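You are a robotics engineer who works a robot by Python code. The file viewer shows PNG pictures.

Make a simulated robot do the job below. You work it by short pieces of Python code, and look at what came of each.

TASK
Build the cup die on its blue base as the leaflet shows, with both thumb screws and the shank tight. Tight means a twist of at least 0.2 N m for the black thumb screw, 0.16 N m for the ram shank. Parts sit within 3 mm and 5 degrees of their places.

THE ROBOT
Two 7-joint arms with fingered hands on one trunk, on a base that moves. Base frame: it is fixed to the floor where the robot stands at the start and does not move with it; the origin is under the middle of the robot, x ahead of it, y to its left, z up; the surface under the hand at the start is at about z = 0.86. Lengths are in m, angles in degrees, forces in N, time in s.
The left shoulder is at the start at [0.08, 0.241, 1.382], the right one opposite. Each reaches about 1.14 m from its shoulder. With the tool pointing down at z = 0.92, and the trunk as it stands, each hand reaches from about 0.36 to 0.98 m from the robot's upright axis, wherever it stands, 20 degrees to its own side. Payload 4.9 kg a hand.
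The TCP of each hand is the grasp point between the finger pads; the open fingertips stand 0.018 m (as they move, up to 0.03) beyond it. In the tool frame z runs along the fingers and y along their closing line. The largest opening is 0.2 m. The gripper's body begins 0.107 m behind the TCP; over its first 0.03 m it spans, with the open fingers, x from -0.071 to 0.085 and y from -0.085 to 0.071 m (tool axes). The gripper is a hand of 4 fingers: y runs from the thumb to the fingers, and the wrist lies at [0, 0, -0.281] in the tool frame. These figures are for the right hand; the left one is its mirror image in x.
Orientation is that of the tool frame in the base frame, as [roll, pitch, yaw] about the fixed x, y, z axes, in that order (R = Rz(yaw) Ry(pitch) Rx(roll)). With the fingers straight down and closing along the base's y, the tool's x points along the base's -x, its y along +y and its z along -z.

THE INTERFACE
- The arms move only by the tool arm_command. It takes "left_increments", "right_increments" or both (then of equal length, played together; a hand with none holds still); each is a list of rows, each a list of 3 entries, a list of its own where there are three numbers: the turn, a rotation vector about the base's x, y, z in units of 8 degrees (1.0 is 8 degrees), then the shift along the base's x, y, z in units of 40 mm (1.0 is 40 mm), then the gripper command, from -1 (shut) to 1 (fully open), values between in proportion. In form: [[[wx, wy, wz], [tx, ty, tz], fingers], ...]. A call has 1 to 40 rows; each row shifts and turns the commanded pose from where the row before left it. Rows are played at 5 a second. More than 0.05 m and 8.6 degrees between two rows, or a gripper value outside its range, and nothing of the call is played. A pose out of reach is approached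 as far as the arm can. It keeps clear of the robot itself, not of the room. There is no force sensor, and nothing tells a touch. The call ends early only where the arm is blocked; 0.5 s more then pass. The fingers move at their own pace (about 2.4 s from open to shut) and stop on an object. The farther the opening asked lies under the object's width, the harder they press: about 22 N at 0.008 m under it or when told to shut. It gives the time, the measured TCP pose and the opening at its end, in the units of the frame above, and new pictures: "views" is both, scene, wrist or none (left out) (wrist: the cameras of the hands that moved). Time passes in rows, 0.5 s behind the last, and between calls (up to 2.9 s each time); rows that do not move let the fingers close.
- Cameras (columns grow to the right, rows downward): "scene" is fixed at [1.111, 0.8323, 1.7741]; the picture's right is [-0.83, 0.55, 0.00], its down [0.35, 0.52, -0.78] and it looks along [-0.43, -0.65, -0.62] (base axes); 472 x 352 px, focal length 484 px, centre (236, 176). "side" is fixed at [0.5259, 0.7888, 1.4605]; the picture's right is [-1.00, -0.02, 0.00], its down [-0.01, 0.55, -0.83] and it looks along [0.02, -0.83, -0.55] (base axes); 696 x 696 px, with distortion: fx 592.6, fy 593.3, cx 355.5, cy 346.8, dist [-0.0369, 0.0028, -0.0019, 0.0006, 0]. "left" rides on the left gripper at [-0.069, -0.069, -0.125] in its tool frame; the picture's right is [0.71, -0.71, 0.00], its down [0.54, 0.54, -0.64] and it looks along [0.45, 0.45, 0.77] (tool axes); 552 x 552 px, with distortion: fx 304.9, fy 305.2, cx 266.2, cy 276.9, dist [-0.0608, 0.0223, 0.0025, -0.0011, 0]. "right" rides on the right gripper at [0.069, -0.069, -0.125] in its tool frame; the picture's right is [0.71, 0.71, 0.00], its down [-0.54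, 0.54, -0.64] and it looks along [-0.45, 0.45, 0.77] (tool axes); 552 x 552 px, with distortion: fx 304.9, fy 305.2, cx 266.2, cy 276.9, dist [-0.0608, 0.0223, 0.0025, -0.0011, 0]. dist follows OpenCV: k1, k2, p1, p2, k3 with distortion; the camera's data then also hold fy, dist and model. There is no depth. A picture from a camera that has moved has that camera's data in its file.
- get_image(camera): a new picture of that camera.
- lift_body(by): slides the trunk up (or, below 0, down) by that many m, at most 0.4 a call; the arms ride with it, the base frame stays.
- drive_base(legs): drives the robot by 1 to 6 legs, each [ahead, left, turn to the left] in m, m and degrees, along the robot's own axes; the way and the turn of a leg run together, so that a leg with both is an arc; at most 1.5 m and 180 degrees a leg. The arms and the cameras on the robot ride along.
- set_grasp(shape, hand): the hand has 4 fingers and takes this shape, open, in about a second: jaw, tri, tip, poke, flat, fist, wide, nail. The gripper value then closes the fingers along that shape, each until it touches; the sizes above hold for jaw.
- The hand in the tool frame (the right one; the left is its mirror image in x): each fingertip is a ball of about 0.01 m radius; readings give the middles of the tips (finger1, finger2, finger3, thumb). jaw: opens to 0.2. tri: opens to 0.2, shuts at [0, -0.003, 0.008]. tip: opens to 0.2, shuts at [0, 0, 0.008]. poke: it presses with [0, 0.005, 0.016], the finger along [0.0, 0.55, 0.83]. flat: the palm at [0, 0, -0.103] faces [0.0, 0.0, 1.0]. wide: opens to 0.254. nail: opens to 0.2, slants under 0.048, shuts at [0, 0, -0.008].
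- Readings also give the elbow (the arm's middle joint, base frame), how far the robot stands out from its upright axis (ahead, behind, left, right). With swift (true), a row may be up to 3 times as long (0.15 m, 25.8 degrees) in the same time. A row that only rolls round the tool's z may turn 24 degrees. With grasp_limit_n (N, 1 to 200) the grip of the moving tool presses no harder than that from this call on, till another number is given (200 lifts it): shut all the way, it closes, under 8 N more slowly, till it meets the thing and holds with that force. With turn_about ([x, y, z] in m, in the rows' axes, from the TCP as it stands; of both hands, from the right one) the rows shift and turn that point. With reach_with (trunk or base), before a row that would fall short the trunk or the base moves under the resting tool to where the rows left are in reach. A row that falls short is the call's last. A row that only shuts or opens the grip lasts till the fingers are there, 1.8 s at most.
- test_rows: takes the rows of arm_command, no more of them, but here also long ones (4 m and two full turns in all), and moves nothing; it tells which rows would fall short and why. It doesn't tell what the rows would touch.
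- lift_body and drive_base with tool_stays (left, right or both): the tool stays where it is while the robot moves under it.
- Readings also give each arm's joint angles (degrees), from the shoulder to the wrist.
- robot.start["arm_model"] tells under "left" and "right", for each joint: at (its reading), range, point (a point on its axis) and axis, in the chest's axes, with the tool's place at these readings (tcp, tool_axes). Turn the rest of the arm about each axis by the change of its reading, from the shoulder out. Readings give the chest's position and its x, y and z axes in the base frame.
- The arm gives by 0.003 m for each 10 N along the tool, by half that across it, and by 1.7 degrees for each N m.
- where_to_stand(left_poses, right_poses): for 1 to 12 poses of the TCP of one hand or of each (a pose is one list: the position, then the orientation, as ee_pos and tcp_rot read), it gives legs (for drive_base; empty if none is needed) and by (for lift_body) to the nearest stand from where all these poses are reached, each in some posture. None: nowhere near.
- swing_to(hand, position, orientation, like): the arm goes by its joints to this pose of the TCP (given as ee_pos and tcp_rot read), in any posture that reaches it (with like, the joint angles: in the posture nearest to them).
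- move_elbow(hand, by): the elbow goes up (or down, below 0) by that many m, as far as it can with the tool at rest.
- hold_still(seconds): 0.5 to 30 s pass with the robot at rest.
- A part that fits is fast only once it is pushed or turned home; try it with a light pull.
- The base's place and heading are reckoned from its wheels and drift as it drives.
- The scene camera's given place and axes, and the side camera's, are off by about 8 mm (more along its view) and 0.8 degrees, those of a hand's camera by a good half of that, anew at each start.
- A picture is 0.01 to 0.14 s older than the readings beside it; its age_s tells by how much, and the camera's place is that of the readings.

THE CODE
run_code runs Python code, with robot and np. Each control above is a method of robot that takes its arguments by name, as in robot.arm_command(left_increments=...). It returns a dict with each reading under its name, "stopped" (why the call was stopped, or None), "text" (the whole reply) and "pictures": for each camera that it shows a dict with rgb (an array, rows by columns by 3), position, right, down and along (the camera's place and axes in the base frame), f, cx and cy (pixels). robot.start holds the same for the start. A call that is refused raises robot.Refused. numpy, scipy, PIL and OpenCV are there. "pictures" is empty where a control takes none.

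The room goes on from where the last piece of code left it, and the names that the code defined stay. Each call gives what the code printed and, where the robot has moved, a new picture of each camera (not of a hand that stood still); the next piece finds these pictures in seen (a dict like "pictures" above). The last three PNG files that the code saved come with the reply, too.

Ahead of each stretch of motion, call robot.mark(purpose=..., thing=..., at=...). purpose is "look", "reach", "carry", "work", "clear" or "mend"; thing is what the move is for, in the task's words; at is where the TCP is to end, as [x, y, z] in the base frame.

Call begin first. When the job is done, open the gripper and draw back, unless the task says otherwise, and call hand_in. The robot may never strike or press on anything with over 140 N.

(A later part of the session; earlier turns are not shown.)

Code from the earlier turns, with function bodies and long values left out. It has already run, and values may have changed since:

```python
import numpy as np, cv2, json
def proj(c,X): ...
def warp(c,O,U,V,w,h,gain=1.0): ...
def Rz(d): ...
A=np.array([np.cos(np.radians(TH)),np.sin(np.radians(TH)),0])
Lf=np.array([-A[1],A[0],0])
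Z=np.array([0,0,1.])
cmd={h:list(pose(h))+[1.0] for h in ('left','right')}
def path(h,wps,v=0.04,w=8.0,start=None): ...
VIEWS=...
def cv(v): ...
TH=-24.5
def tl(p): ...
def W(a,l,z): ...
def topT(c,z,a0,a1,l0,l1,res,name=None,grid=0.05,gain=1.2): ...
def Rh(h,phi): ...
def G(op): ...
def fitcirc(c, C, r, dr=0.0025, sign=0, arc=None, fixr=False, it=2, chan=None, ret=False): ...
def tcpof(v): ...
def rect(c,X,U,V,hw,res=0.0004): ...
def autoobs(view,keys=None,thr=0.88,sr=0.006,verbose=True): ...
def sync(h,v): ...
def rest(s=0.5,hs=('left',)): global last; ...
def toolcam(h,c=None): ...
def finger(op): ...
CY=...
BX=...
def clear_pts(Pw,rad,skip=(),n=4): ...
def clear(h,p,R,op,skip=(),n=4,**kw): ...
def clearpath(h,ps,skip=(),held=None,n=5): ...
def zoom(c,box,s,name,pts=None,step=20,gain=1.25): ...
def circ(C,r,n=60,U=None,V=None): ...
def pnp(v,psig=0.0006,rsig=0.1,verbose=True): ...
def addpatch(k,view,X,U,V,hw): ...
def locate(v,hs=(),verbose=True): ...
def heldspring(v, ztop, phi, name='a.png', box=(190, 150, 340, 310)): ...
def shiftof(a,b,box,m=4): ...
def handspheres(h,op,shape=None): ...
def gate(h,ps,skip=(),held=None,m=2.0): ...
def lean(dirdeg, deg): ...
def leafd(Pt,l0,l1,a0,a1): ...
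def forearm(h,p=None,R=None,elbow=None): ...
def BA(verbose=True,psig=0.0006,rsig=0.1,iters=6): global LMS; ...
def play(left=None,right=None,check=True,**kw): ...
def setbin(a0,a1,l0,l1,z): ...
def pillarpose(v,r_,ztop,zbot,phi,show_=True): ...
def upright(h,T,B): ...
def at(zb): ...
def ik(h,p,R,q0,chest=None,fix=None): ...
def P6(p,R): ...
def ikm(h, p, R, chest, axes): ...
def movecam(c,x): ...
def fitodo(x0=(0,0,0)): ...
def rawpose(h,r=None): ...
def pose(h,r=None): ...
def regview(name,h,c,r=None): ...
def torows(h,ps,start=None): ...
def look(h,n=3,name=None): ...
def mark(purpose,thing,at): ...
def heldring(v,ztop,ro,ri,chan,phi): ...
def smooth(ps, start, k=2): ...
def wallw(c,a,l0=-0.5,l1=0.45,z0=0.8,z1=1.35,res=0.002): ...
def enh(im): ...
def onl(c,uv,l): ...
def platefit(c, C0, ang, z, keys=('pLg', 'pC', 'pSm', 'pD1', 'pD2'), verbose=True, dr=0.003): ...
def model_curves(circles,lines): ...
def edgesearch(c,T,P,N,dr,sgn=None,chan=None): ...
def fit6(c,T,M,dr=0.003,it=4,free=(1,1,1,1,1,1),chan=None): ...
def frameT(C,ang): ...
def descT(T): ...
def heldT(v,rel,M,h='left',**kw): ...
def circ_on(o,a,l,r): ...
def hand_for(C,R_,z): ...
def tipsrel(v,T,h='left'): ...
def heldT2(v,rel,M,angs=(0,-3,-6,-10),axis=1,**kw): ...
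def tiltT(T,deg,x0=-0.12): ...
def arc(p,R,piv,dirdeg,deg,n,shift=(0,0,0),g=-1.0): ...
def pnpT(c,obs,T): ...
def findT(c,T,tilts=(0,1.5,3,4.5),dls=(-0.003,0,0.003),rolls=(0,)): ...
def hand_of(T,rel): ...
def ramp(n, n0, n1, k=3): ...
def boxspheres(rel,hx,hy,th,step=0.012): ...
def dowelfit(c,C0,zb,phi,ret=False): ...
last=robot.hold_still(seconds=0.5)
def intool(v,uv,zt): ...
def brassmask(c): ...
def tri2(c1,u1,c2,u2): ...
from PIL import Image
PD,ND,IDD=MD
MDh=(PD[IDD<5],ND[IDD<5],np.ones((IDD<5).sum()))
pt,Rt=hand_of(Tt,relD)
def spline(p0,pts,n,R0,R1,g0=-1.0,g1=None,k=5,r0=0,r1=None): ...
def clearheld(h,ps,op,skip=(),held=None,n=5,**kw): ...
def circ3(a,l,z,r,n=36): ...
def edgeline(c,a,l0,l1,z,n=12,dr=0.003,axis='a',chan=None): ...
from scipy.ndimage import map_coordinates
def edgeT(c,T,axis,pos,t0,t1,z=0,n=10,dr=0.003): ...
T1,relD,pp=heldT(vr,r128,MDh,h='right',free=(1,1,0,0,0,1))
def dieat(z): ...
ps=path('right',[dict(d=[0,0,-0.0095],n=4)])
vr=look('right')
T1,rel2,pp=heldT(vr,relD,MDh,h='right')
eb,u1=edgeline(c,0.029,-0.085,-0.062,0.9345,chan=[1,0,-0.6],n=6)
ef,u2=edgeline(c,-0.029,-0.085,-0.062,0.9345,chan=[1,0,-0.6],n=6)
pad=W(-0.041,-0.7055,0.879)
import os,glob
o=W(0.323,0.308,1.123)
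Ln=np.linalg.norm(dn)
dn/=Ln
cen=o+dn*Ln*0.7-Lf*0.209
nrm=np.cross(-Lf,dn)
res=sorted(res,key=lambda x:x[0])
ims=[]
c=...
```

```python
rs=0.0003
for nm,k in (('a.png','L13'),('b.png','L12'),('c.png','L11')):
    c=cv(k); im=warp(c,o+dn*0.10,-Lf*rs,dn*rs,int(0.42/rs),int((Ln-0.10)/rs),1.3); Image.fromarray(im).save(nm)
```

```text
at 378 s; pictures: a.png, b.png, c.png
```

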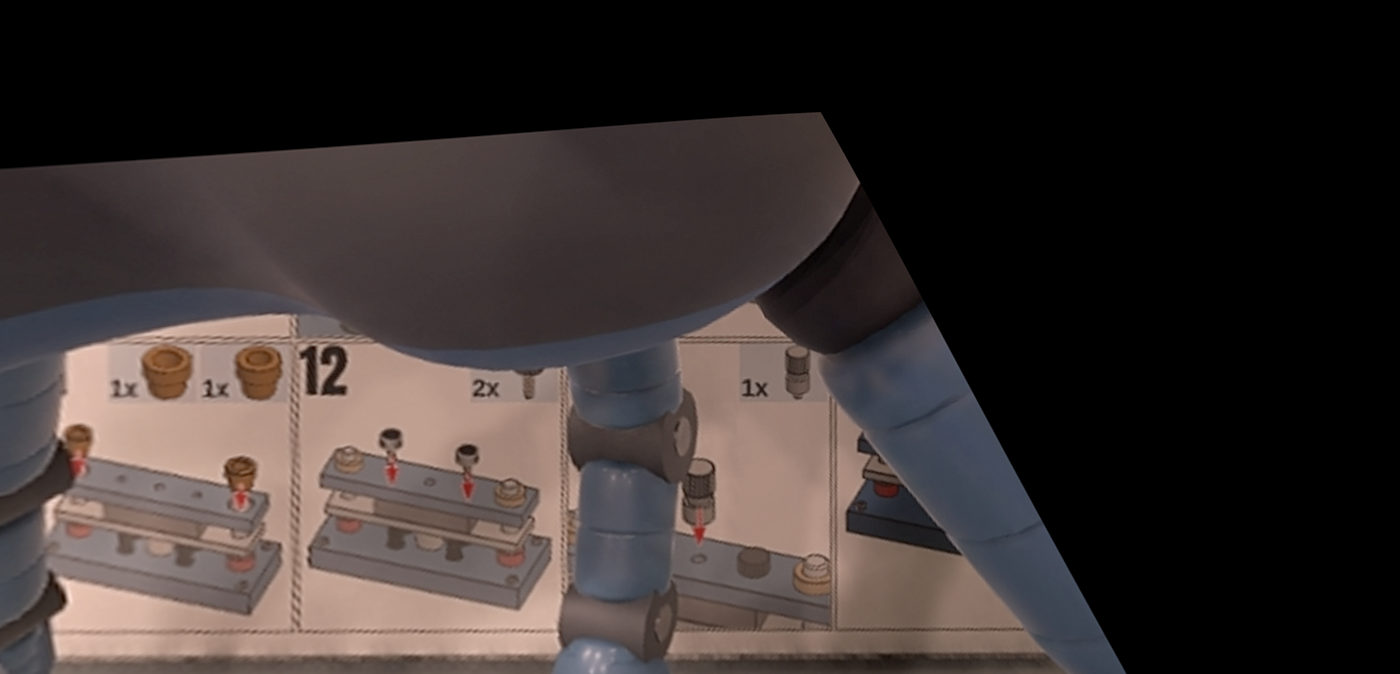

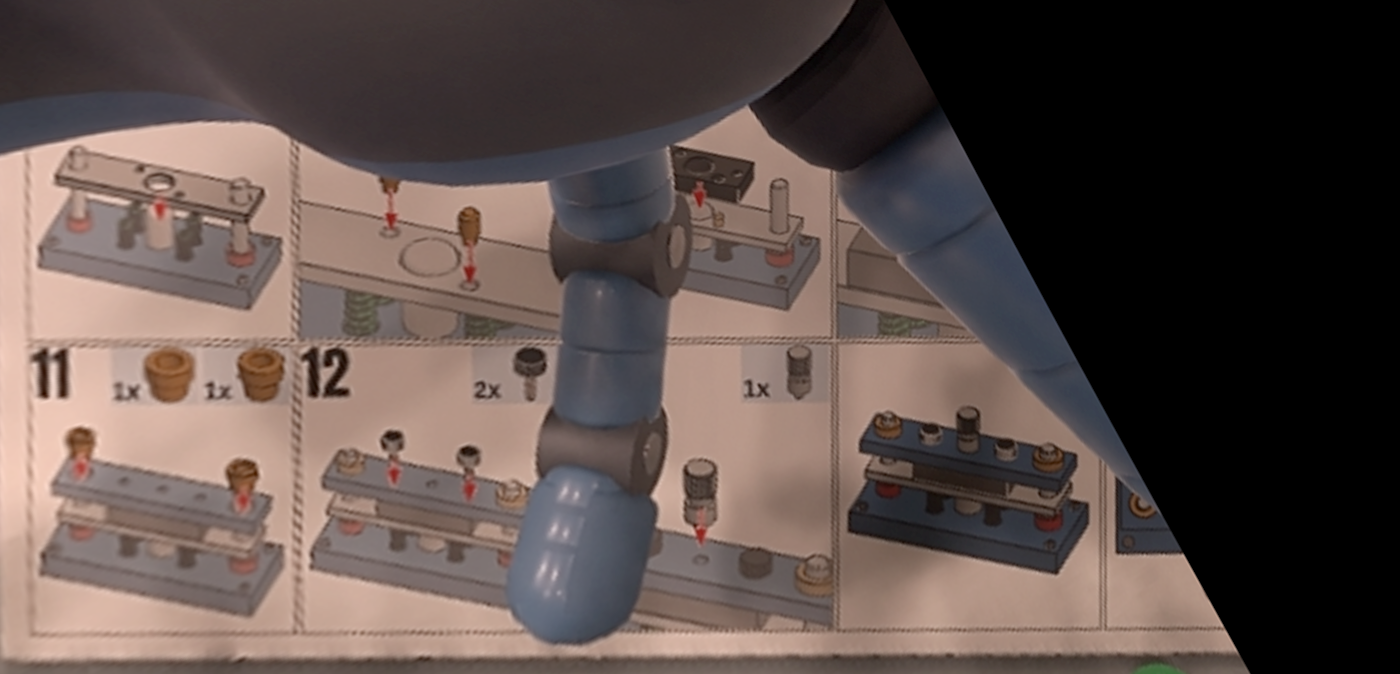

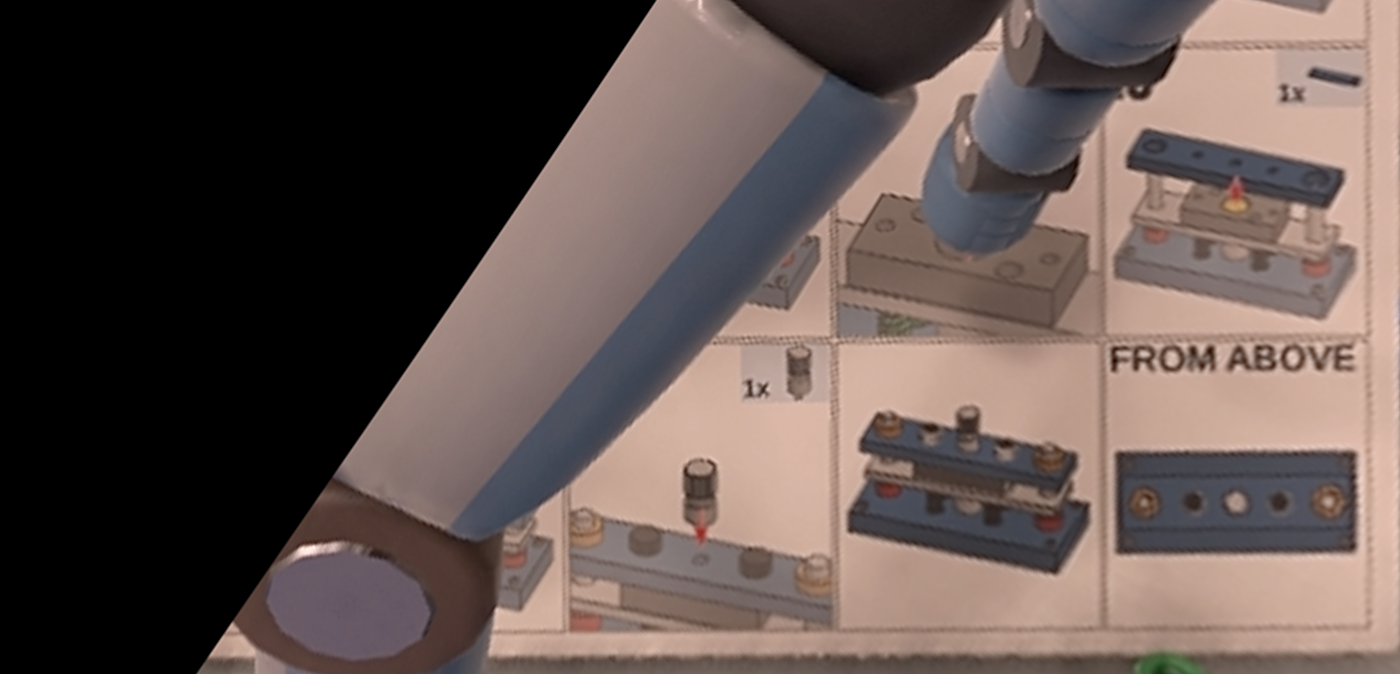

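```python
print('die hole r',np.linalg.norm(PD[IDD==0][:,:2],axis=1).mean())
c=cv('R51')
C,r_,e,pp=fitcirc(c,W(-0.041,-0.7055,0.879),0.0155,0.002,it=3,ret=True); print(np.round(tl(C),4),r_,e)
zoom(c,(0,0,160,160),5,'a.png',list(pp)+list(proj(c,np.array(circ3(*tl(C)[:2],0.8613,r_)))),gain=1.5)
topT(c,0.87,-0.12,0.1,-0.86,-0.56,0.0004,'b.png')
CY['pad']=(-0.041,-0.7055,0.0158,0.8613,0.88)
BX['die']=(-0.0006,-0.0003,0.028,0.059,0,0.9345,0.9587)
CY.pop('dA',None); CY.pop('dB',None)
for phi in (0,20,45,60,75,90):
    pp_=W(-0.041,-0.7055,0.884); R=Rh('right',phi)
    print(phi,clear('right',pp_,R,0.055,skip=('table','pad'),n=3))
```

```text
die hole r 0.016299999999999995
[-0.0426 -0.7063  0.879 ] 0.014974621985636358 0.00016672068250539853
0 [(-4.1, 'grbase'), (-2.2, 'gr'), (13.0, 'grpin')]
20 [(4.7, 'grbase'), (5.5, 'spr1'), (10.5, 'gr')]
45 [(9.5, 'spr1'), (9.8, 'grbase'), (17.6, 'gr')]
60 [(1.2, 'grbase'), (4.2, 'gr'), (20.0, 'spr1')]
75 [(-4.3, 'grbase'), (-2.8, 'gr'), (11.4, 'grpin')]
90 [(-4.1, 'grbase'), (-2.2, 'gr'), (13.0, 'grpin')]
at 378 s; pictures: a.png, b.png
```

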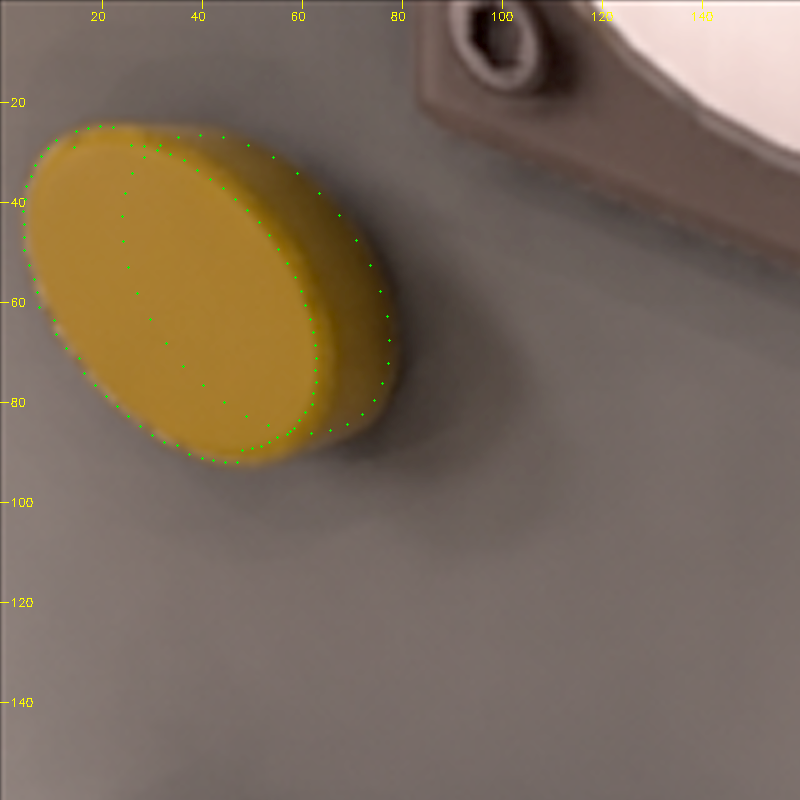

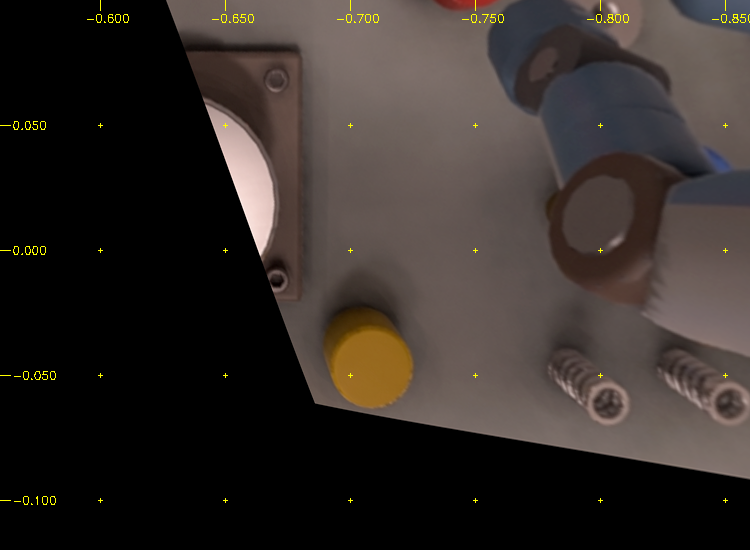

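```python
CY['spr1']=(-0.045,-0.787,0.008,0.8613,0.905); CY['spr2']=(-0.045,-0.832,0.008,0.8613,0.905)
BX['grbase']=(0.031,-0.631,0.051,0.049,0,0.8613,0.87)
for phi in (30,35,40,45,50,55):
    pp_=W(-0.042,-0.706,0.884); R=Rh('right',phi)
    print(phi,clear('right',pp_,R,0.05,skip=('table','pad'),n=3))
ch=np.array(last['chest_position']) if 'chest_position' in last else None
print([k for k in last])
R45=Rh('right',48)
p0,R0,_=cmd['right']
ps0=[(p0+[0,0,0.0012],R0,G(0.09))]
ps=spline(p0,[W(0,-0.004,0.99),W(-0.005,-0.06,1.035),W(-0.02,-0.3,1.04),W(-0.042,-0.62,1.01),W(-0.042,-0.7,0.96),W(-0.042,-0.706,0.925)],26,R0,R45,G(0.09),G(0.05),k=4,r0=7)
t=robot.test_rows(right_increments=torows('right',ps)); print(t['text'])
```

```text
30 [(2.7, 'spr1'), (9.0, 'grbase'), (21.9, 'gr')]
35 [(2.4, 'spr1'), (12.0, 'grbase'), (26.9, 'gr')]
40 [(3.6, 'spr1'), (13.6, 'grbase'), (23.9, 'gr')]
45 [(6.1, 'spr1'), (10.7, 'grbase'), (19.0, 'gr')]
50 [(7.8, 'grbase'), (9.7, 'spr1'), (14.2, 'gr')]
55 [(5.1, 'grbase'), (9.9, 'gr'), (14.0, 'spr1')]
['stopped', 'text', 'time', 'left_ee_pos', 'left_tcp_rot', 'left_opening', 'left_shape', 'left_fingertips', 'left_joint angles', 'left_elbow', 'right_ee_pos', 'right_tcp_rot', 'right_opening', 'right_shape', 'right_fingertips', 'right_joint angles', 'right_elbow', "right joints allow a turn about the tool's z of", 'trunk travel left (down, up)', 'robot x, y, heading', 'stands out', 'chest position', 'chest axes', 'pictures']
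every row is in reach
right fingertips at the last pose, as now bent (base frame): [[0.071, -0.582, 0.919], [0.12, -0.553, 0.918], [0.161, -0.609, 0.919], [0.106, -0.641, 0.918]]
at 378 s; pictures: scene, side
```

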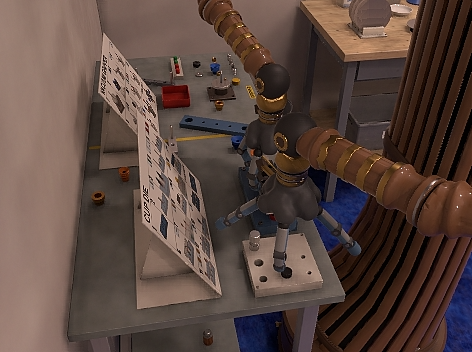

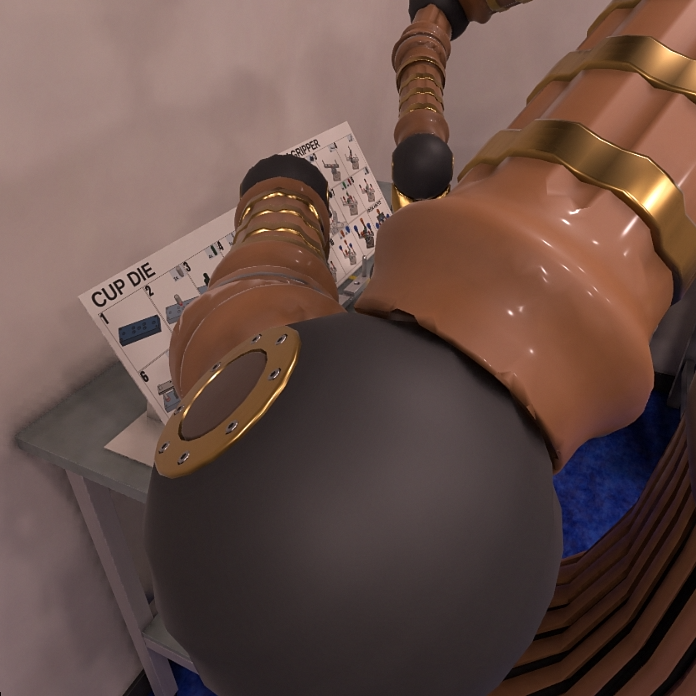

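```python
R45=Rh('right',49)
p0,R0,_=cmd['right']
ps0=[(p0,R0,G(0.1))]*1
ps=spline(p0,[W(0,-0.003,0.99),W(-0.005,-0.06,1.035),W(-0.02,-0.3,1.04),W(-0.042,-0.61,1.015),W(-0.042,-0.697,0.965),W(-0.042,-0.706,0.925)],26,R0,R45,G(0.1),G(0.05),k=4,r0=7)
gate('right',ps0+ps,skip=('die','strip'))
t=robot.test_rows(right_increments=torows('right',ps+path('right',[dict(d=[0,0,-0.042])],start=ps[-1]))); print(t['text'][:200])
print(max(np.linalg.norm(ps[i+1][0]-ps[i][0]) for i in range(len(ps)-1)))
mark('clear','die block',p0+[0,0,0.03])
r=play(right=ps0+ps[:3])
mark('reach','yellow pad',W(-0.042,-0.706,0.884))
r=play(right=ps[3:])
vr=look('right')
c=cv(vr)
C,r_,e,pp=fitcirc(c,W(-0.042,-0.706,0.879),0.0155,0.004,it=4,ret=True,chan=[1,0.3,-1.3],sign=-1); print(np.round(tl(C),4),r_,e)
zoom(c,(150,80,400,330),4,'a.png',list(pp))
```

```text
clear [(18.1, 'sp_fl'), (18.4, 'sp_fr'), (18.9, 'sp_bl'), (22.4, 'sp_br'), (24.7, 'grpin')]
every row is in reach
right fingertips at the last pose, as now bent (base frame): [[0.069, -0.593, 0.878], [0.109, -0.554, 0.876], [0.162, -0.597, 0.877], [0.117, -0.642, 0.877]]
0.03682423271351236
t 380.3 stopped None
right pos [0.4417 0.0209 0.9997] err mm [-1.8 -0.3  1.3] rot err [-0.1  0.3  0. ] open 0.1004 q [26.4, 78.1, -122.7, 127.8, 59.5, -74.3, -25.1]
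t 386.1 stopped None
right pos [ 0.1143 -0.5976  0.9254] err mm [-1.6 -0.   0.4] rot err [-0.3  0.3  0.1] open 0.0503 q [94.2, 95.5, -144.0, 99.0, 84.4, -36.0, -108.6]
R132 err mm [-1.4 -0.8  0.2] rot [-0.29  0.19  0.17]
[-0.042  -0.7061  0.879 ] 0.015586262683153615 8.950059655580753e-05
at 386 s; pictures: scene, right, side, a.png
```

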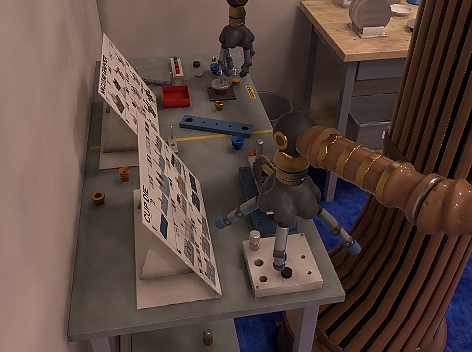

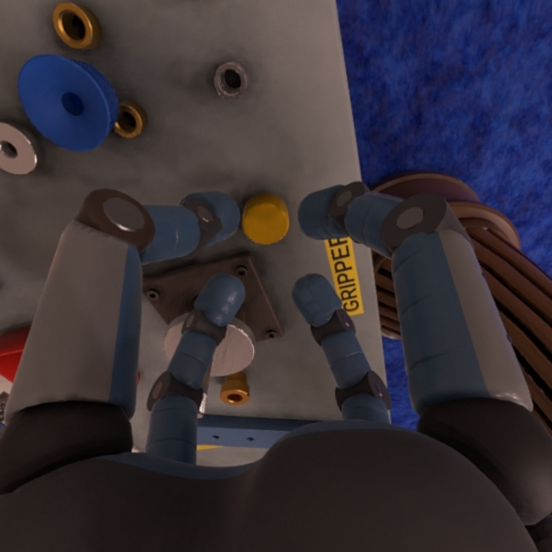

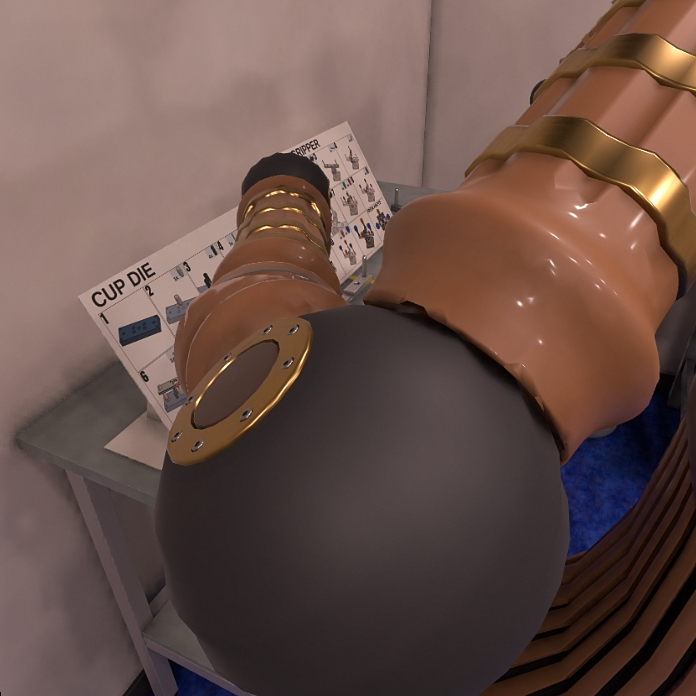

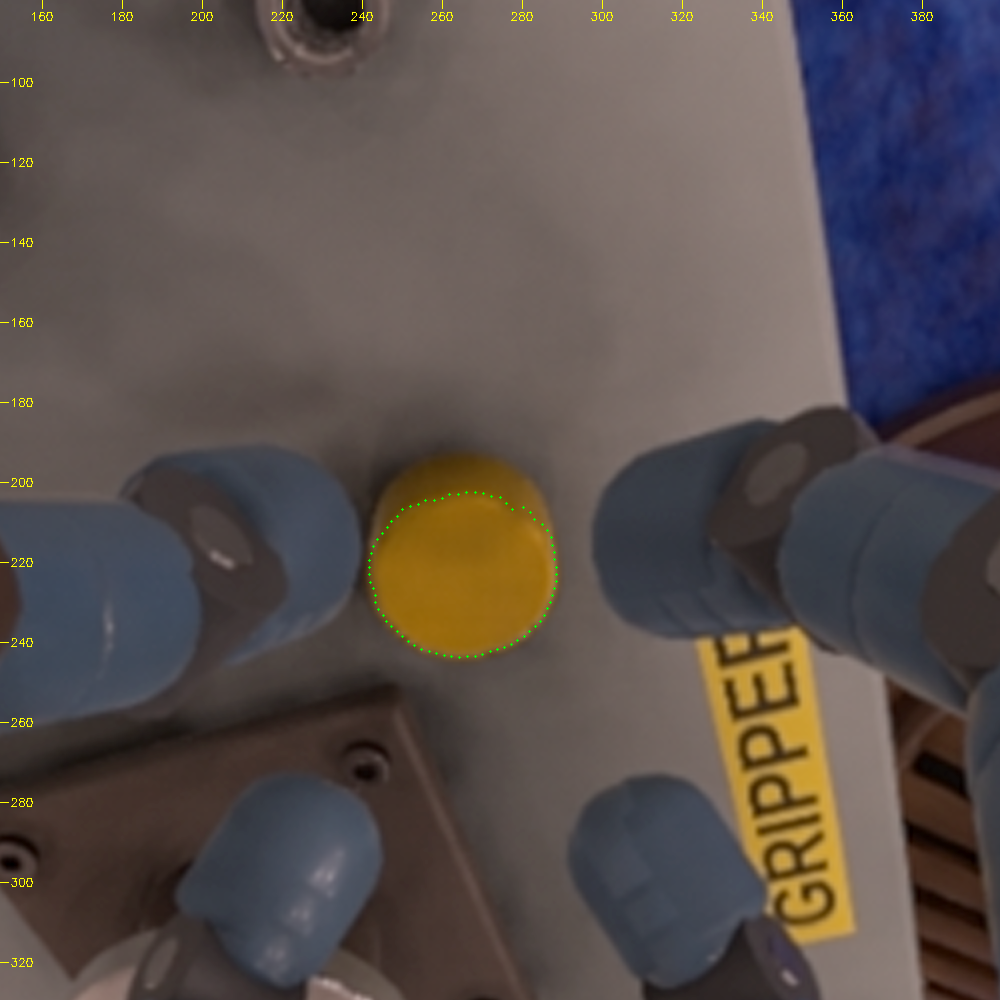

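```python
Y=[1,0.3,-1.3]
B,rb,e,ppb=fitcirc(c,W(-0.042,-0.706,0.8618),0.0156,0.002,arc=(49+110,49+250),fixr=True,it=4,ret=True,chan=Y,sign=-1); print('foot',np.round(tl(B),4),e)
for z in (0.877,0.879,0.881):
    C,r_,e,pp=fitcirc(c,W(-0.042,-0.706,z),0.0156,0.003,arc=(49-85,49+85),it=4,ret=True,chan=Y,sign=-1,fixr=True); print(z,np.round(tl(C),4),r_,e)
zoom(c,(225,175,305,255),10,'a.png',list(pp)+list(ppb),gain=1.5)
```

```text
foot [-0.0417 -0.705   0.8618] 0.00010198363158515817
0.877 [-0.0416 -0.7049  0.877 ] 0.0156 8.91641711460503e-05
0.879 [-0.0421 -0.7061  0.879 ] 0.0156 8.260690752159676e-05
0.881 [-0.0425 -0.7074  0.881 ] 0.0156 0.00012456962203112335
at 386 s; pictures: a.png
```

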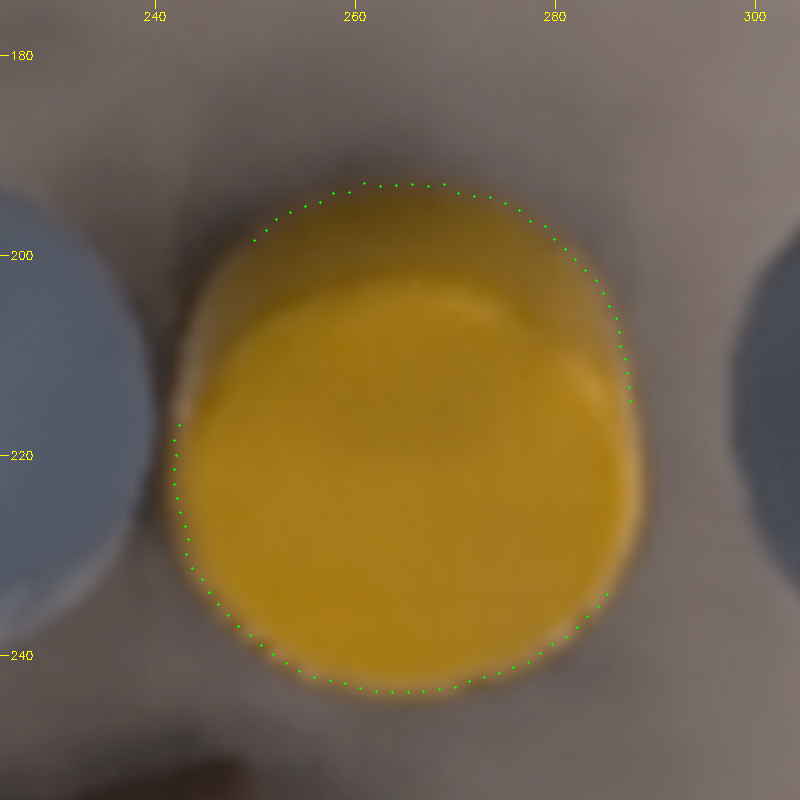

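```python
sync('right',vr)
p=W(-0.0417,-0.705,0.8828)
ps=path('right',[dict(p=np.r_[p[:2],0.905],R=R45,g=G(0.046),n=2),dict(p=p,n=4)])
gate('right',ps,skip=('table','pad'))
ps+=[(p,R45,-1.0)]*2
r=play(right=ps,grasp_limit_n=8)
vr=look('right'); c=cv(vr); pt,Rt=tcpof(vr); print(np.round(tl(pt),4),last['right_fingertips'])
C,r_,e,pp=fitcirc(c,W(-0.0417,-0.705,0.877),0.0156,0.003,arc=(49-35,49+35),it=4,ret=True,chan=Y,sign=-1,fixr=True); print(np.round(tl(C),4),r_,e)
zoom(c,(190,180,350,340),5,'a.png',list(proj(c,np.array(circ3(-0.0417,-0.705,0.877,0.0156)+circ3(-0.0417,-0.705,0.8618,0.0156)))),gain=1.5)
```

```text
clear [(0.6, 'grbase'), (3.2, 'gr'), (22.8, 'grpin'), (22.9, 'spr1'), (56.4, 'spr2')]
Traceback (most recent call last):
  File "code181", line 4, in <module>
    gate('right',ps,skip=('table','pad'))
    ~~~~^^^^^^^^^^^^^^^^^^^^^^^^^^^^^^^^^
  File "code33", line 17, in gate
    assert cl[0][0]>=m,'too close'
           ^^^^^^^^^^^
AssertionError: too close
at 386 s; pictures: none, as the robot has not moved
```

```python
c=cv(vr)
def phiof(R,h='right'):
    d=R@np.array([-1 if h=='right' else 1,1,0]); return np.degrees(np.arctan2(d@Lf,d@A))
print(phiof(R45),phiof(cmd['right'][1]),np.degrees(np.arctan2(c['along']@Lf,c['along']@A)))
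topT(c,0.87,-0.13,0.13,-0.86,-0.56,0.0004,'a.png')
print(clear('right',p,R45,0.046,skip=('table','pad'),n=3))
```

```text
71.95703426283316 72.12897460400949 72.04839521004219
[(0.6, 'grbase'), (3.2, 'gr'), (22.8, 'grpin')]
at 386 s; pictures: a.png
```

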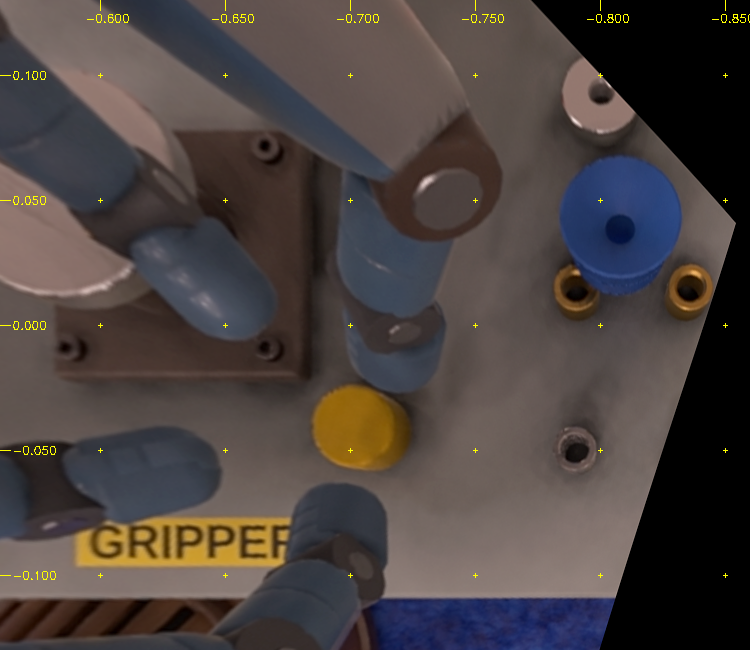

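```python
R0=np.diag([-1.,1.,-1.]); _RD=R0.copy()
def Rh(h,phi): return Rz(phi-(135 if h=='left' else 45)+TH)@_RD
print(phiof(Rh('right',49)),phiof(Rh('left',110),'left'),phiof(cmd['left'][1],'left'))
import types,dis
used={}
def gl(co):
    s={i.argval for i in dis.get_instructions(co) if i.opname=='LOAD_GLOBAL'}
    for k in co.co_consts:
        if isinstance(k,types.CodeType): s|=gl(k)
    return s
for k,f in list(globals().items()):
    if isinstance(f,types.FunctionType) and f.__code__.co_filename.startswith('code'):
        for n in gl(f.__code__):
            if n in globals() and not callable(globals()[n]) and not isinstance(globals()[n],types.ModuleType): used.setdefault(n,[]).append(k)
print({k:v[:5] for k,v in used.items()})
CY['spr1']=(-0.049,-0.790,0.008,0.8613,0.905)
for phi in (45,50,55,58,62):
    print(phi,clear('right',p,Rh('right',phi),0.046,skip=('table','pad'),n=3))
```

```text
49.0 110.0 110.0
{'ODO': ['pose', 'torows', 'regview', 'mark'], 'S0': ['camat', 'toolcam'], 'CT': ['camat'], 'cmd': ['path', 'torows', 'show', 'camerr', 'sync'], 'robot': ['play', 'test', 'snap', 'rest', '_play'], 'OBS': ['add', 'BA', 'setobs', 'autoobs', 'pnp'], 'ZEQ': ['BA'], 'VIEWS': ['BA', 'cv', 'regview', 'tcpof', 'pnp'], 'SKIP': ['BA'], 'CAL': ['BA', 'cv', 'cc', 'toolcam', 'pnp'], 'LM': ['BA', 'holes', 'autoobs', 'pnp', 'addpatch'], 'VE': ['BA', 'cv', 'tcpof', 'pnp', 'fitodo'], 'A': ['tl', 'W', 'topT', 'fitcirc', 'clear_pts'], 'Lf': ['tl', 'W', 'topT', 'fitcirc', 'clear_pts'], 'Z': ['W', 'heldspring', 'lean', 'upright', 'wallw'], 'AM': ['fk', 'ik', 'ikm'], 'last': ['fk', 'rest', 'forearm', 'rawpose', 'tipsrel'], 'TH': ['Rh'], '_RD': ['Rh'], 'NOM': ['campose', 'avgpose', 'mkcam', 'regview'], 'HOLES': ['holes'], 'RAW': ['regview', 'fitodo'], 'PATCH': ['autoobs', 'addpatch'],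 'NV': ['look'], 'LOG': ['rest', '_play'], 'SHAPE': ['handspheres'], 'ZT': ['leafd', 'setbin'], 'BX': ['clear_pts', 'setbin'], 'CY': ['clear_pts'], 'GREEN': ['heldspring'], 'bt': ['at'], 'tg': ['at'], 'R2': ['at'], 'rel0': ['hand_for'], 'MS0': ['findT'], 'relD': ['dieat']}
45 [(6.6, 'spr1'), (11.7, 'grbase'), (27.2, 'gr')]
50 [(8.7, 'spr1'), (12.1, 'grbase'), (22.4, 'gr')]
55 [(9.4, 'grbase'), (11.8, 'spr1'), (17.5, 'gr')]
58 [(7.7, 'grbase'), (14.1, 'spr1'), (14.7, 'gr')]
62 [(5.6, 'grbase'), (11.1, 'gr'), (17.5, 'spr1')]
at 386 s; pictures: none, as the robot has not moved
```

```python
Rp=Rh('right',53)
p=W(-0.0417,-0.705,0.8828)
ps=path('right',[dict(p=np.r_[p[:2],0.904],R=Rp,g=G(0.046),n=4),dict(p=p,n=4)])
gate('right',ps,skip=('table','pad'))
ps+=[(p,Rp,-1.0)]*2
r=play(right=ps,grasp_limit_n=8)
vr=look('right'); c=cv(vr); pt,Rt=tcpof(vr); print(np.round(tl(pt),4),last['right_fingertips'])
zoom(c,(190,180,350,340),5,'a.png',list(proj(c,np.array(circ3(-0.0417,-0.705,0.877,0.0156)+circ3(-0.0417,-0.705,0.8618,0.0156)))),gain=1.5)
```

```text
clear [(10.4, 'spr1'), (10.5, 'grbase'), (19.4, 'gr'), (26.8, 'grpin'), (41.1, 'spr2')]
t 390.0 stopped None
right pos [ 0.1173 -0.5958  0.8829] err mm [0.7 1.  0.1] rot err [ 0.3  0.  -0.2] open 0.0277 q [96.0, 88.7, -141.5, 93.7, 83.8, -38.7, -93.8]
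R133 err mm [-0.4  0.9 -0.1] rot [ 0.34  0.03 -0.19]
[-0.0421 -0.7041  0.8827] [[0.0231, -0.0005, 0.008], [-0.0001, 0.0231, 0.0074], [-0.0222, -0.0001, 0.0075], [-0.0006, -0.0223, 0.0083]]
at 390 s; pictures: scene, right, side, a.png
```

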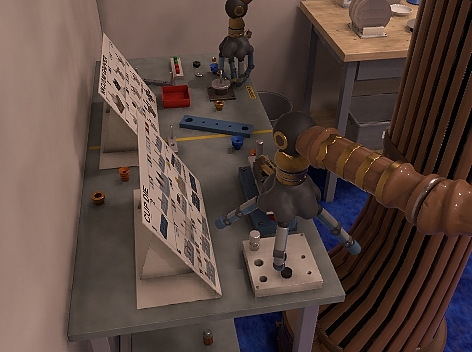

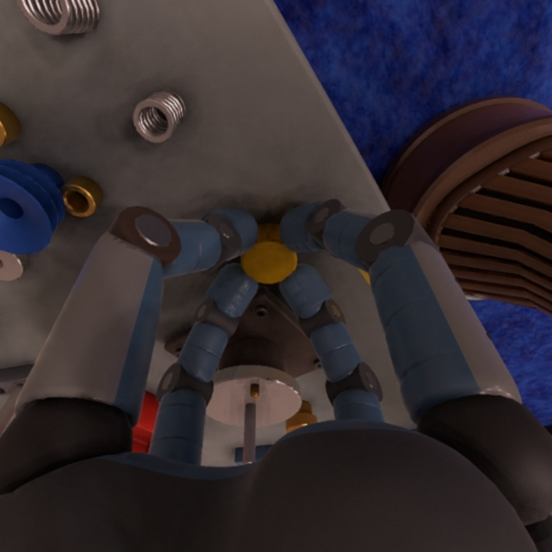

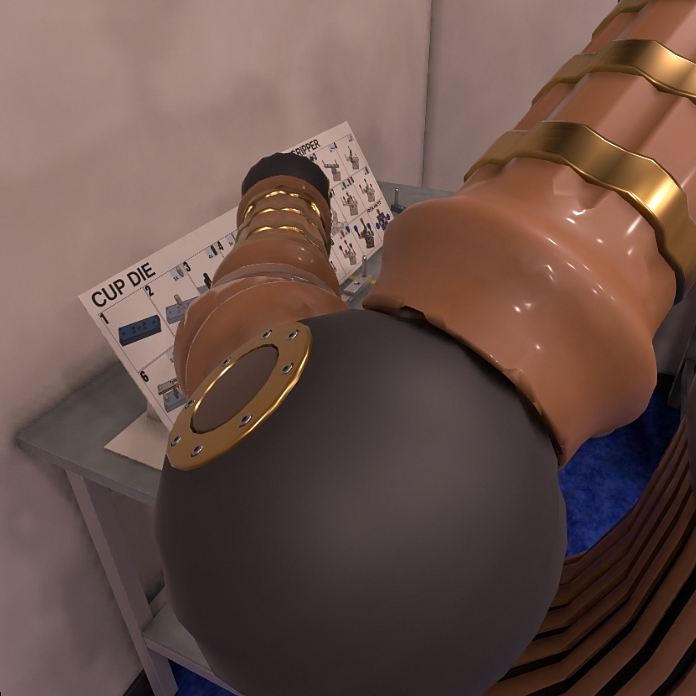

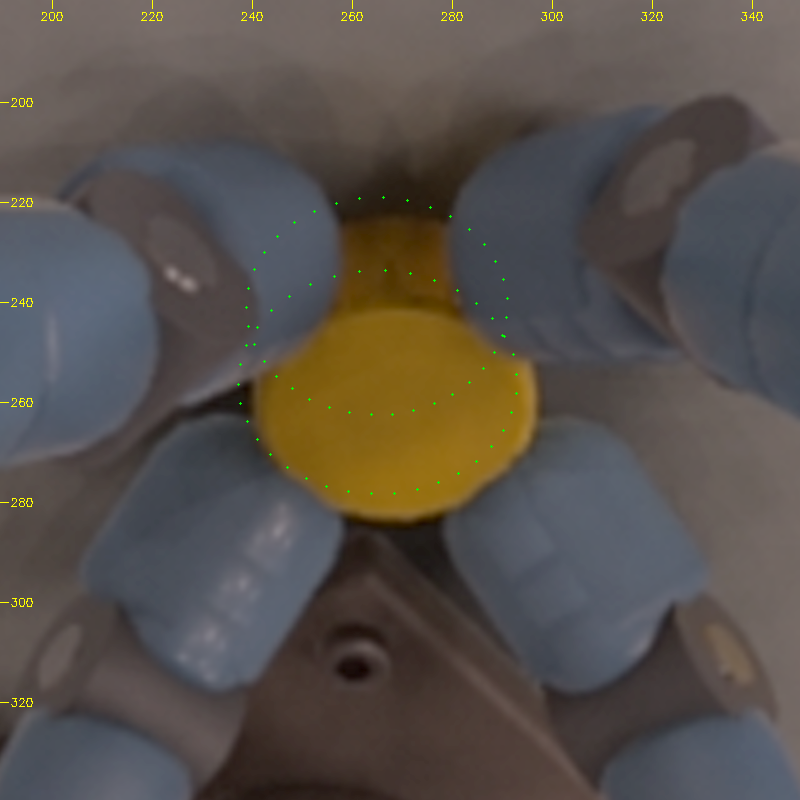

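```python
CY.pop('pad',None)
Ra=Rh('right',90)
p0=cmd['right'][0]
ps=spline(p0,[W(-0.042,-0.705,0.92),W(-0.046,-0.68,0.985),W(-0.04,-0.58,1.025),W(-0.02,-0.3,1.04),W(-0.003,-0.09,1.04),W(-0.0006,-0.012,1.022),W(-0.0006,-0.0003,0.992)],27,Rp,Ra,k=4,r0=5,r1=22)
heldP=np.array([[0,0,0.012,0.018]])
print(clearheld('right',ps,0.028,held=heldP,skip=('table',)))
mark('carry','yellow pad',W(0,0,0.977))
r=play(right=ps)
vr=look('right'); c=cv(vr); pt,Rt=tcpof(vr); print(np.round(tl(pt),4),last['right_fingertips'])
Tdie=frameT(W(-0.0006,-0.0003,0.9585),90.1)
T2,e,pp=fit6(c,Tdie,MDh,dr=0.002,free=(1,1,0,0,0,1)); print(descT(T2),e)
zoom(c,(170,100,370,340),4,'a.png',list(pp),gain=1.7)
```

```text
[(3.3, 'die'), (11.9, 'pR'), (12.9, 'grbase'), (16.9, 'spr1'), (23.3, 'gr')]
t 396.6 stopped None
right pos [0.4465 0.0283 0.993 ] err mm [0.3 0.9 1. ] rot err [ 0.2 -0.2  0.1] open 0.0265 q [31.0, 70.2, -119.3, 126.9, 55.9, -80.3, -28.1]
R134 err mm [-0.1  0.2  0.2] rot [ 0.19 -0.25  0.08]
[-0.0007 -0.0001  0.9922] [[0.0214, -0.0004, 0.0079], [-0.0003, 0.0223, 0.0085], [-0.0231, -0.0011, 0.0078], [-0.0006, -0.0223, 0.0083]]
centre [-0.0012 -0.0004  0.9585] ang 89.98  slope along 0.00 across 0.00 0.5407940187877612
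at 397 s; pictures: scene, right, side, a.png
```

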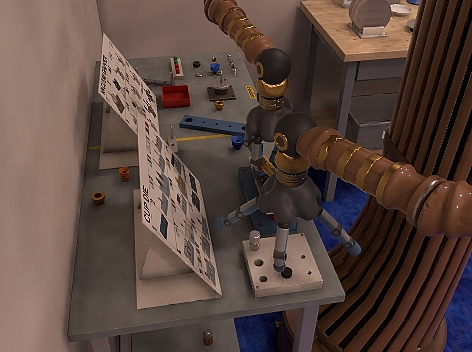

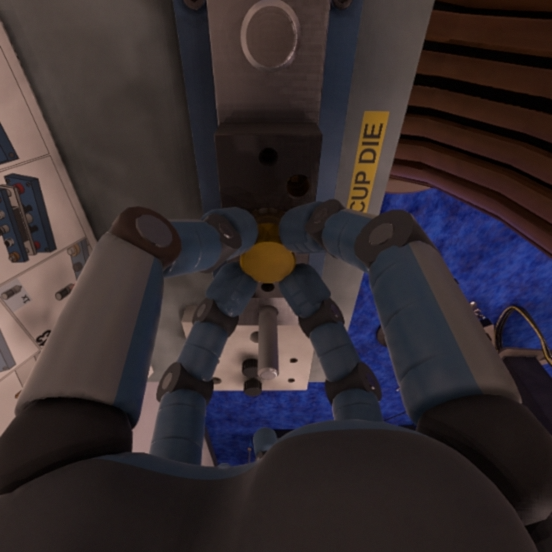

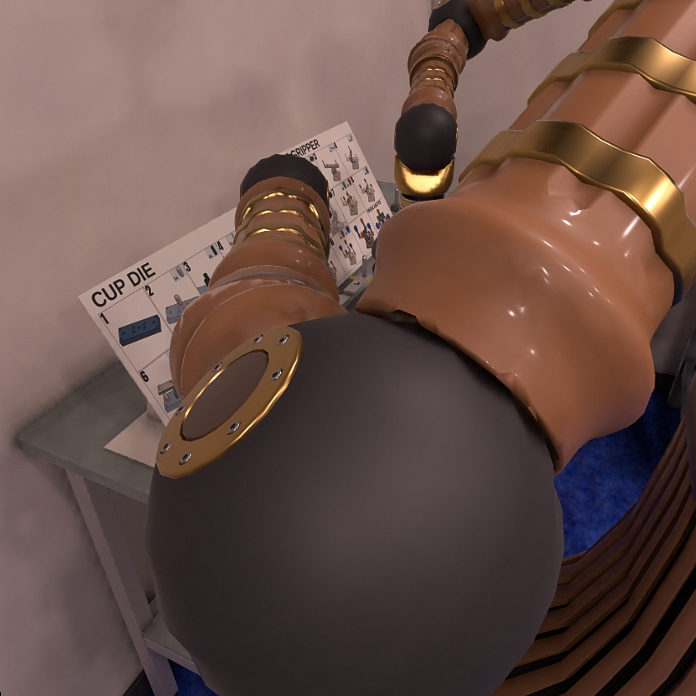

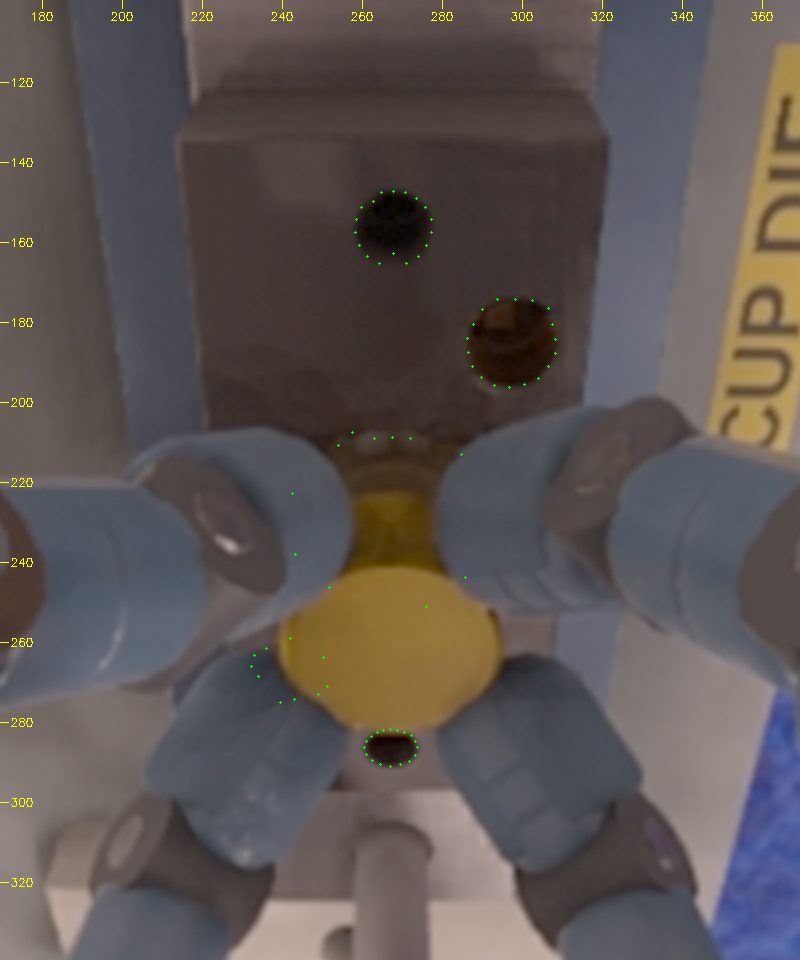

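```python
zt=pt[2]-0.0057
for dz in (-0.001,0,0.001):
    C,r_,e,pp=fitcirc(c,np.r_[pt[:2],zt+dz],0.0156,0.002,arc=(90-100,90+100),it=4,ret=True,chan=[1,0.3,-1.3],sign=-1,fixr=True)
    Bt,rb,eb,ppb=fitcirc(c,np.r_[pt[:2],zt+dz-0.0152],0.0156,0.002,arc=(270-20,270+20),it=4,ret=True,chan=[1,0.3,-1.3],sign=-1,fixr=True)
    print(dz,np.round(tl(C),4),e,np.round(tl(Bt),4))
zoom(c,(225,200,310,295),9,'a.png',list(pp)+list(ppb),gain=1.7)
```

```text
-0.001 [-0.0011  0.0036  0.9855] 0.0002552059739701194 [-0.0005  0.0024  0.9703]
0 [-0.0011  0.0027  0.9865] 0.00025551487504891796 [-0.0009  0.0018  0.9713]
0.001 [-0.001   0.0017  0.9875] 0.00015848872305197943 [-0.0009  0.0012  0.9723]
at 397 s; pictures: a.png
```

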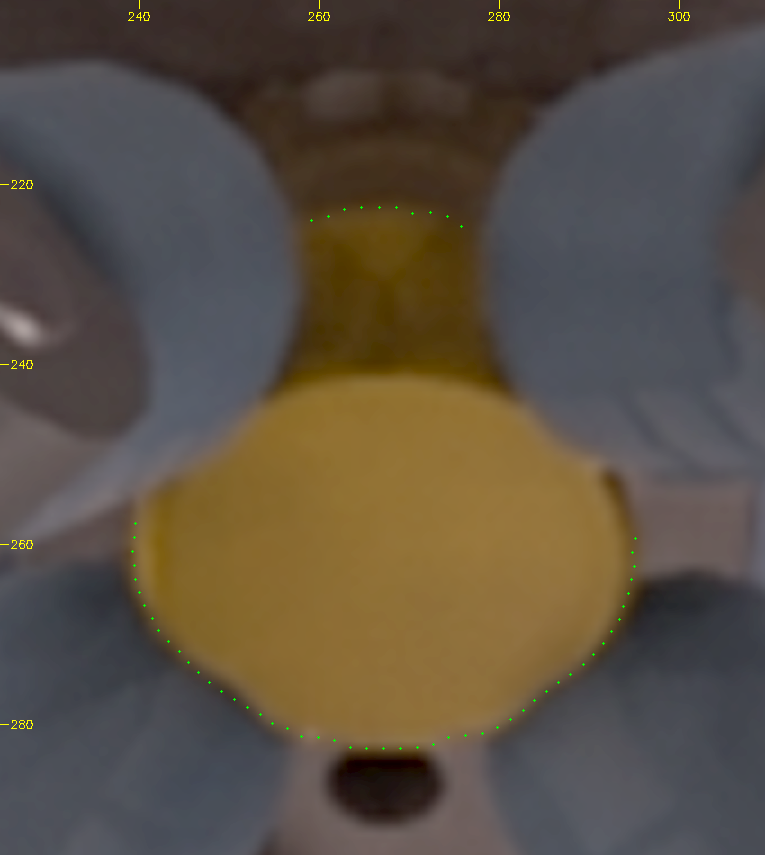

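```python
def widthat(c,C,phi,chan,z,span=12):
    # lateral half widths of a disc's silhouette at height z
    img=cv2.GaussianBlur(c['rgb'].astype(np.float32)@np.array(chan,np.float32),(0,0),0.6); out=[]
    for sg in (1,-1):
        rr=[]
        for da in np.linspace(-span,span,5):
            t=np.radians(phi+sg*90+da); d=A*np.cos(t)+Lf*np.sin(t); s=np.linspace(0.012,0.019,141)
            uv=proj(c,np.r_[C[:2],z]+s[:,None]*d); I=map_coordinates(img,[uv[:,1],uv[:,0]],order=3); g=-np.gradient(I); w=np.maximum(g-0.5*g.max(),0); rr.append((s*w).sum()/w.sum())
        out.append(np.mean(rr))
    return np.round(np.array(out)*1000,2),round(np.mean(out)*1000,2)
YC=[1,0.3,-1.3]
print('table',widthat(cv('R132'),W(-0.0416,-0.7049,0),72,YC,0.877))
for dz,dl in ((0,0.0027),(0.0015,0.0012),(0.003,-0.0002)):
    print(dz,widthat(c,W(-0.001,dl,0),90,YC,zt+dz))
# the same bias test on the die block: fingertip centroid against the block's middle plane was 0.5 mm
print(last['right_fingertips'])
tips=np.array(last['right_fingertips'])@Rt.T+pt
pts=[]
for t in tips:
    d=t-c['position']; d/=np.linalg.norm(d); u=np.cross(d,Z); u/=np.linalg.norm(u); w=np.cross(d,u)
    pts+=list(proj(c,np.array([t+0.01*(u*np.cos(a)+w*np.sin(a)) for a in np.linspace(0,6.28,24)])))
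zoom(c,(210,195,325,310),8,'a.png',pts,gain=1.7)
```

```text
table (array([15.8 , 15.65]), np.float64(15.72))
0 (array([15.65, 15.86]), np.float64(15.75))
0.0015 (array([15.45, 15.7 ]), np.float64(15.57))
0.003 (array([15.24, 15.53]), np.float64(15.39))
[[0.0214, -0.0004, 0.0079], [-0.0003, 0.0223, 0.0085], [-0.0231, -0.0011, 0.0078], [-0.0006, -0.0223, 0.0083]]
at 397 s; pictures: a.png
```

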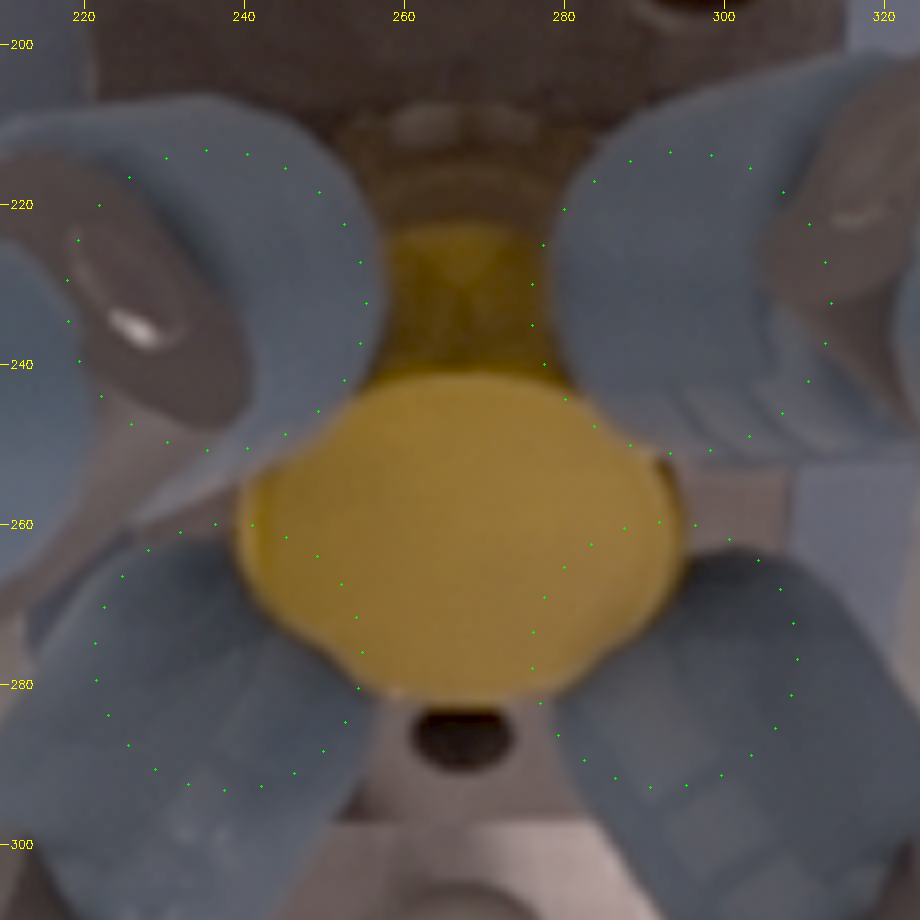

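```python
sync('right',vr)
p=W(-0.0008,-0.0024,0.9815)
r=play(right=path('right',[dict(p=p,R=Ra,n=4)]))
vr=look('right'); c=cv(vr); pt,Rt=tcpof(vr); print(np.round(tl(pt),4))
T2,e,pp=fit6(c,T2,MDh,dr=0.0015,free=(1,1,0,0,0,1)); print(descT(T2),e)
zt=pt[2]-0.0057
C,r_,e,pp=fitcirc(c,np.r_[pt[:2],zt]+Lf*0.002,0.0156,0.002,arc=(90-100,90+100),it=4,ret=True,chan=YC,sign=-1,fixr=True)
Bt,rb,eb,ppb=fitcirc(c,np.r_[pt[:2],zt-0.0152]+Lf*0.002,0.0156,0.002,arc=(270-20,270+20),it=4,ret=True,chan=YC,sign=-1,fixr=True)
print(np.round(tl(C),4),e,np.round(tl(Bt),4))
zoom(c,(210,150,325,310),6,'a.png',list(proj(c,np.array(circ3(*tl(T2[0]),0.0163,72)))),gain=1.9)
```

```text
t 398.3 stopped None
right pos [0.4447 0.0272 0.9822] err mm [-0.5  1.6  0.7] rot err [-0.3  0.2 -0.1] open 0.0271 q [30.8, 69.6, -120.2, 125.9, 55.4, -80.0, -28.3]
R135 err mm [-1.2  0.6  0.6] rot [-0.26  0.2  -0.04]
[-0.002  -0.0018  0.9821]
centre [-0.0012  0.0013  0.9585] ang 90.19  slope along 0.00 across 0.00 0.6775120314404939
[-0.0024  0.001   0.9764] 0.00013540270909295714 [-0.0017 -0.002   0.9612]
at 398 s; pictures: scene, right, side, a.png
```

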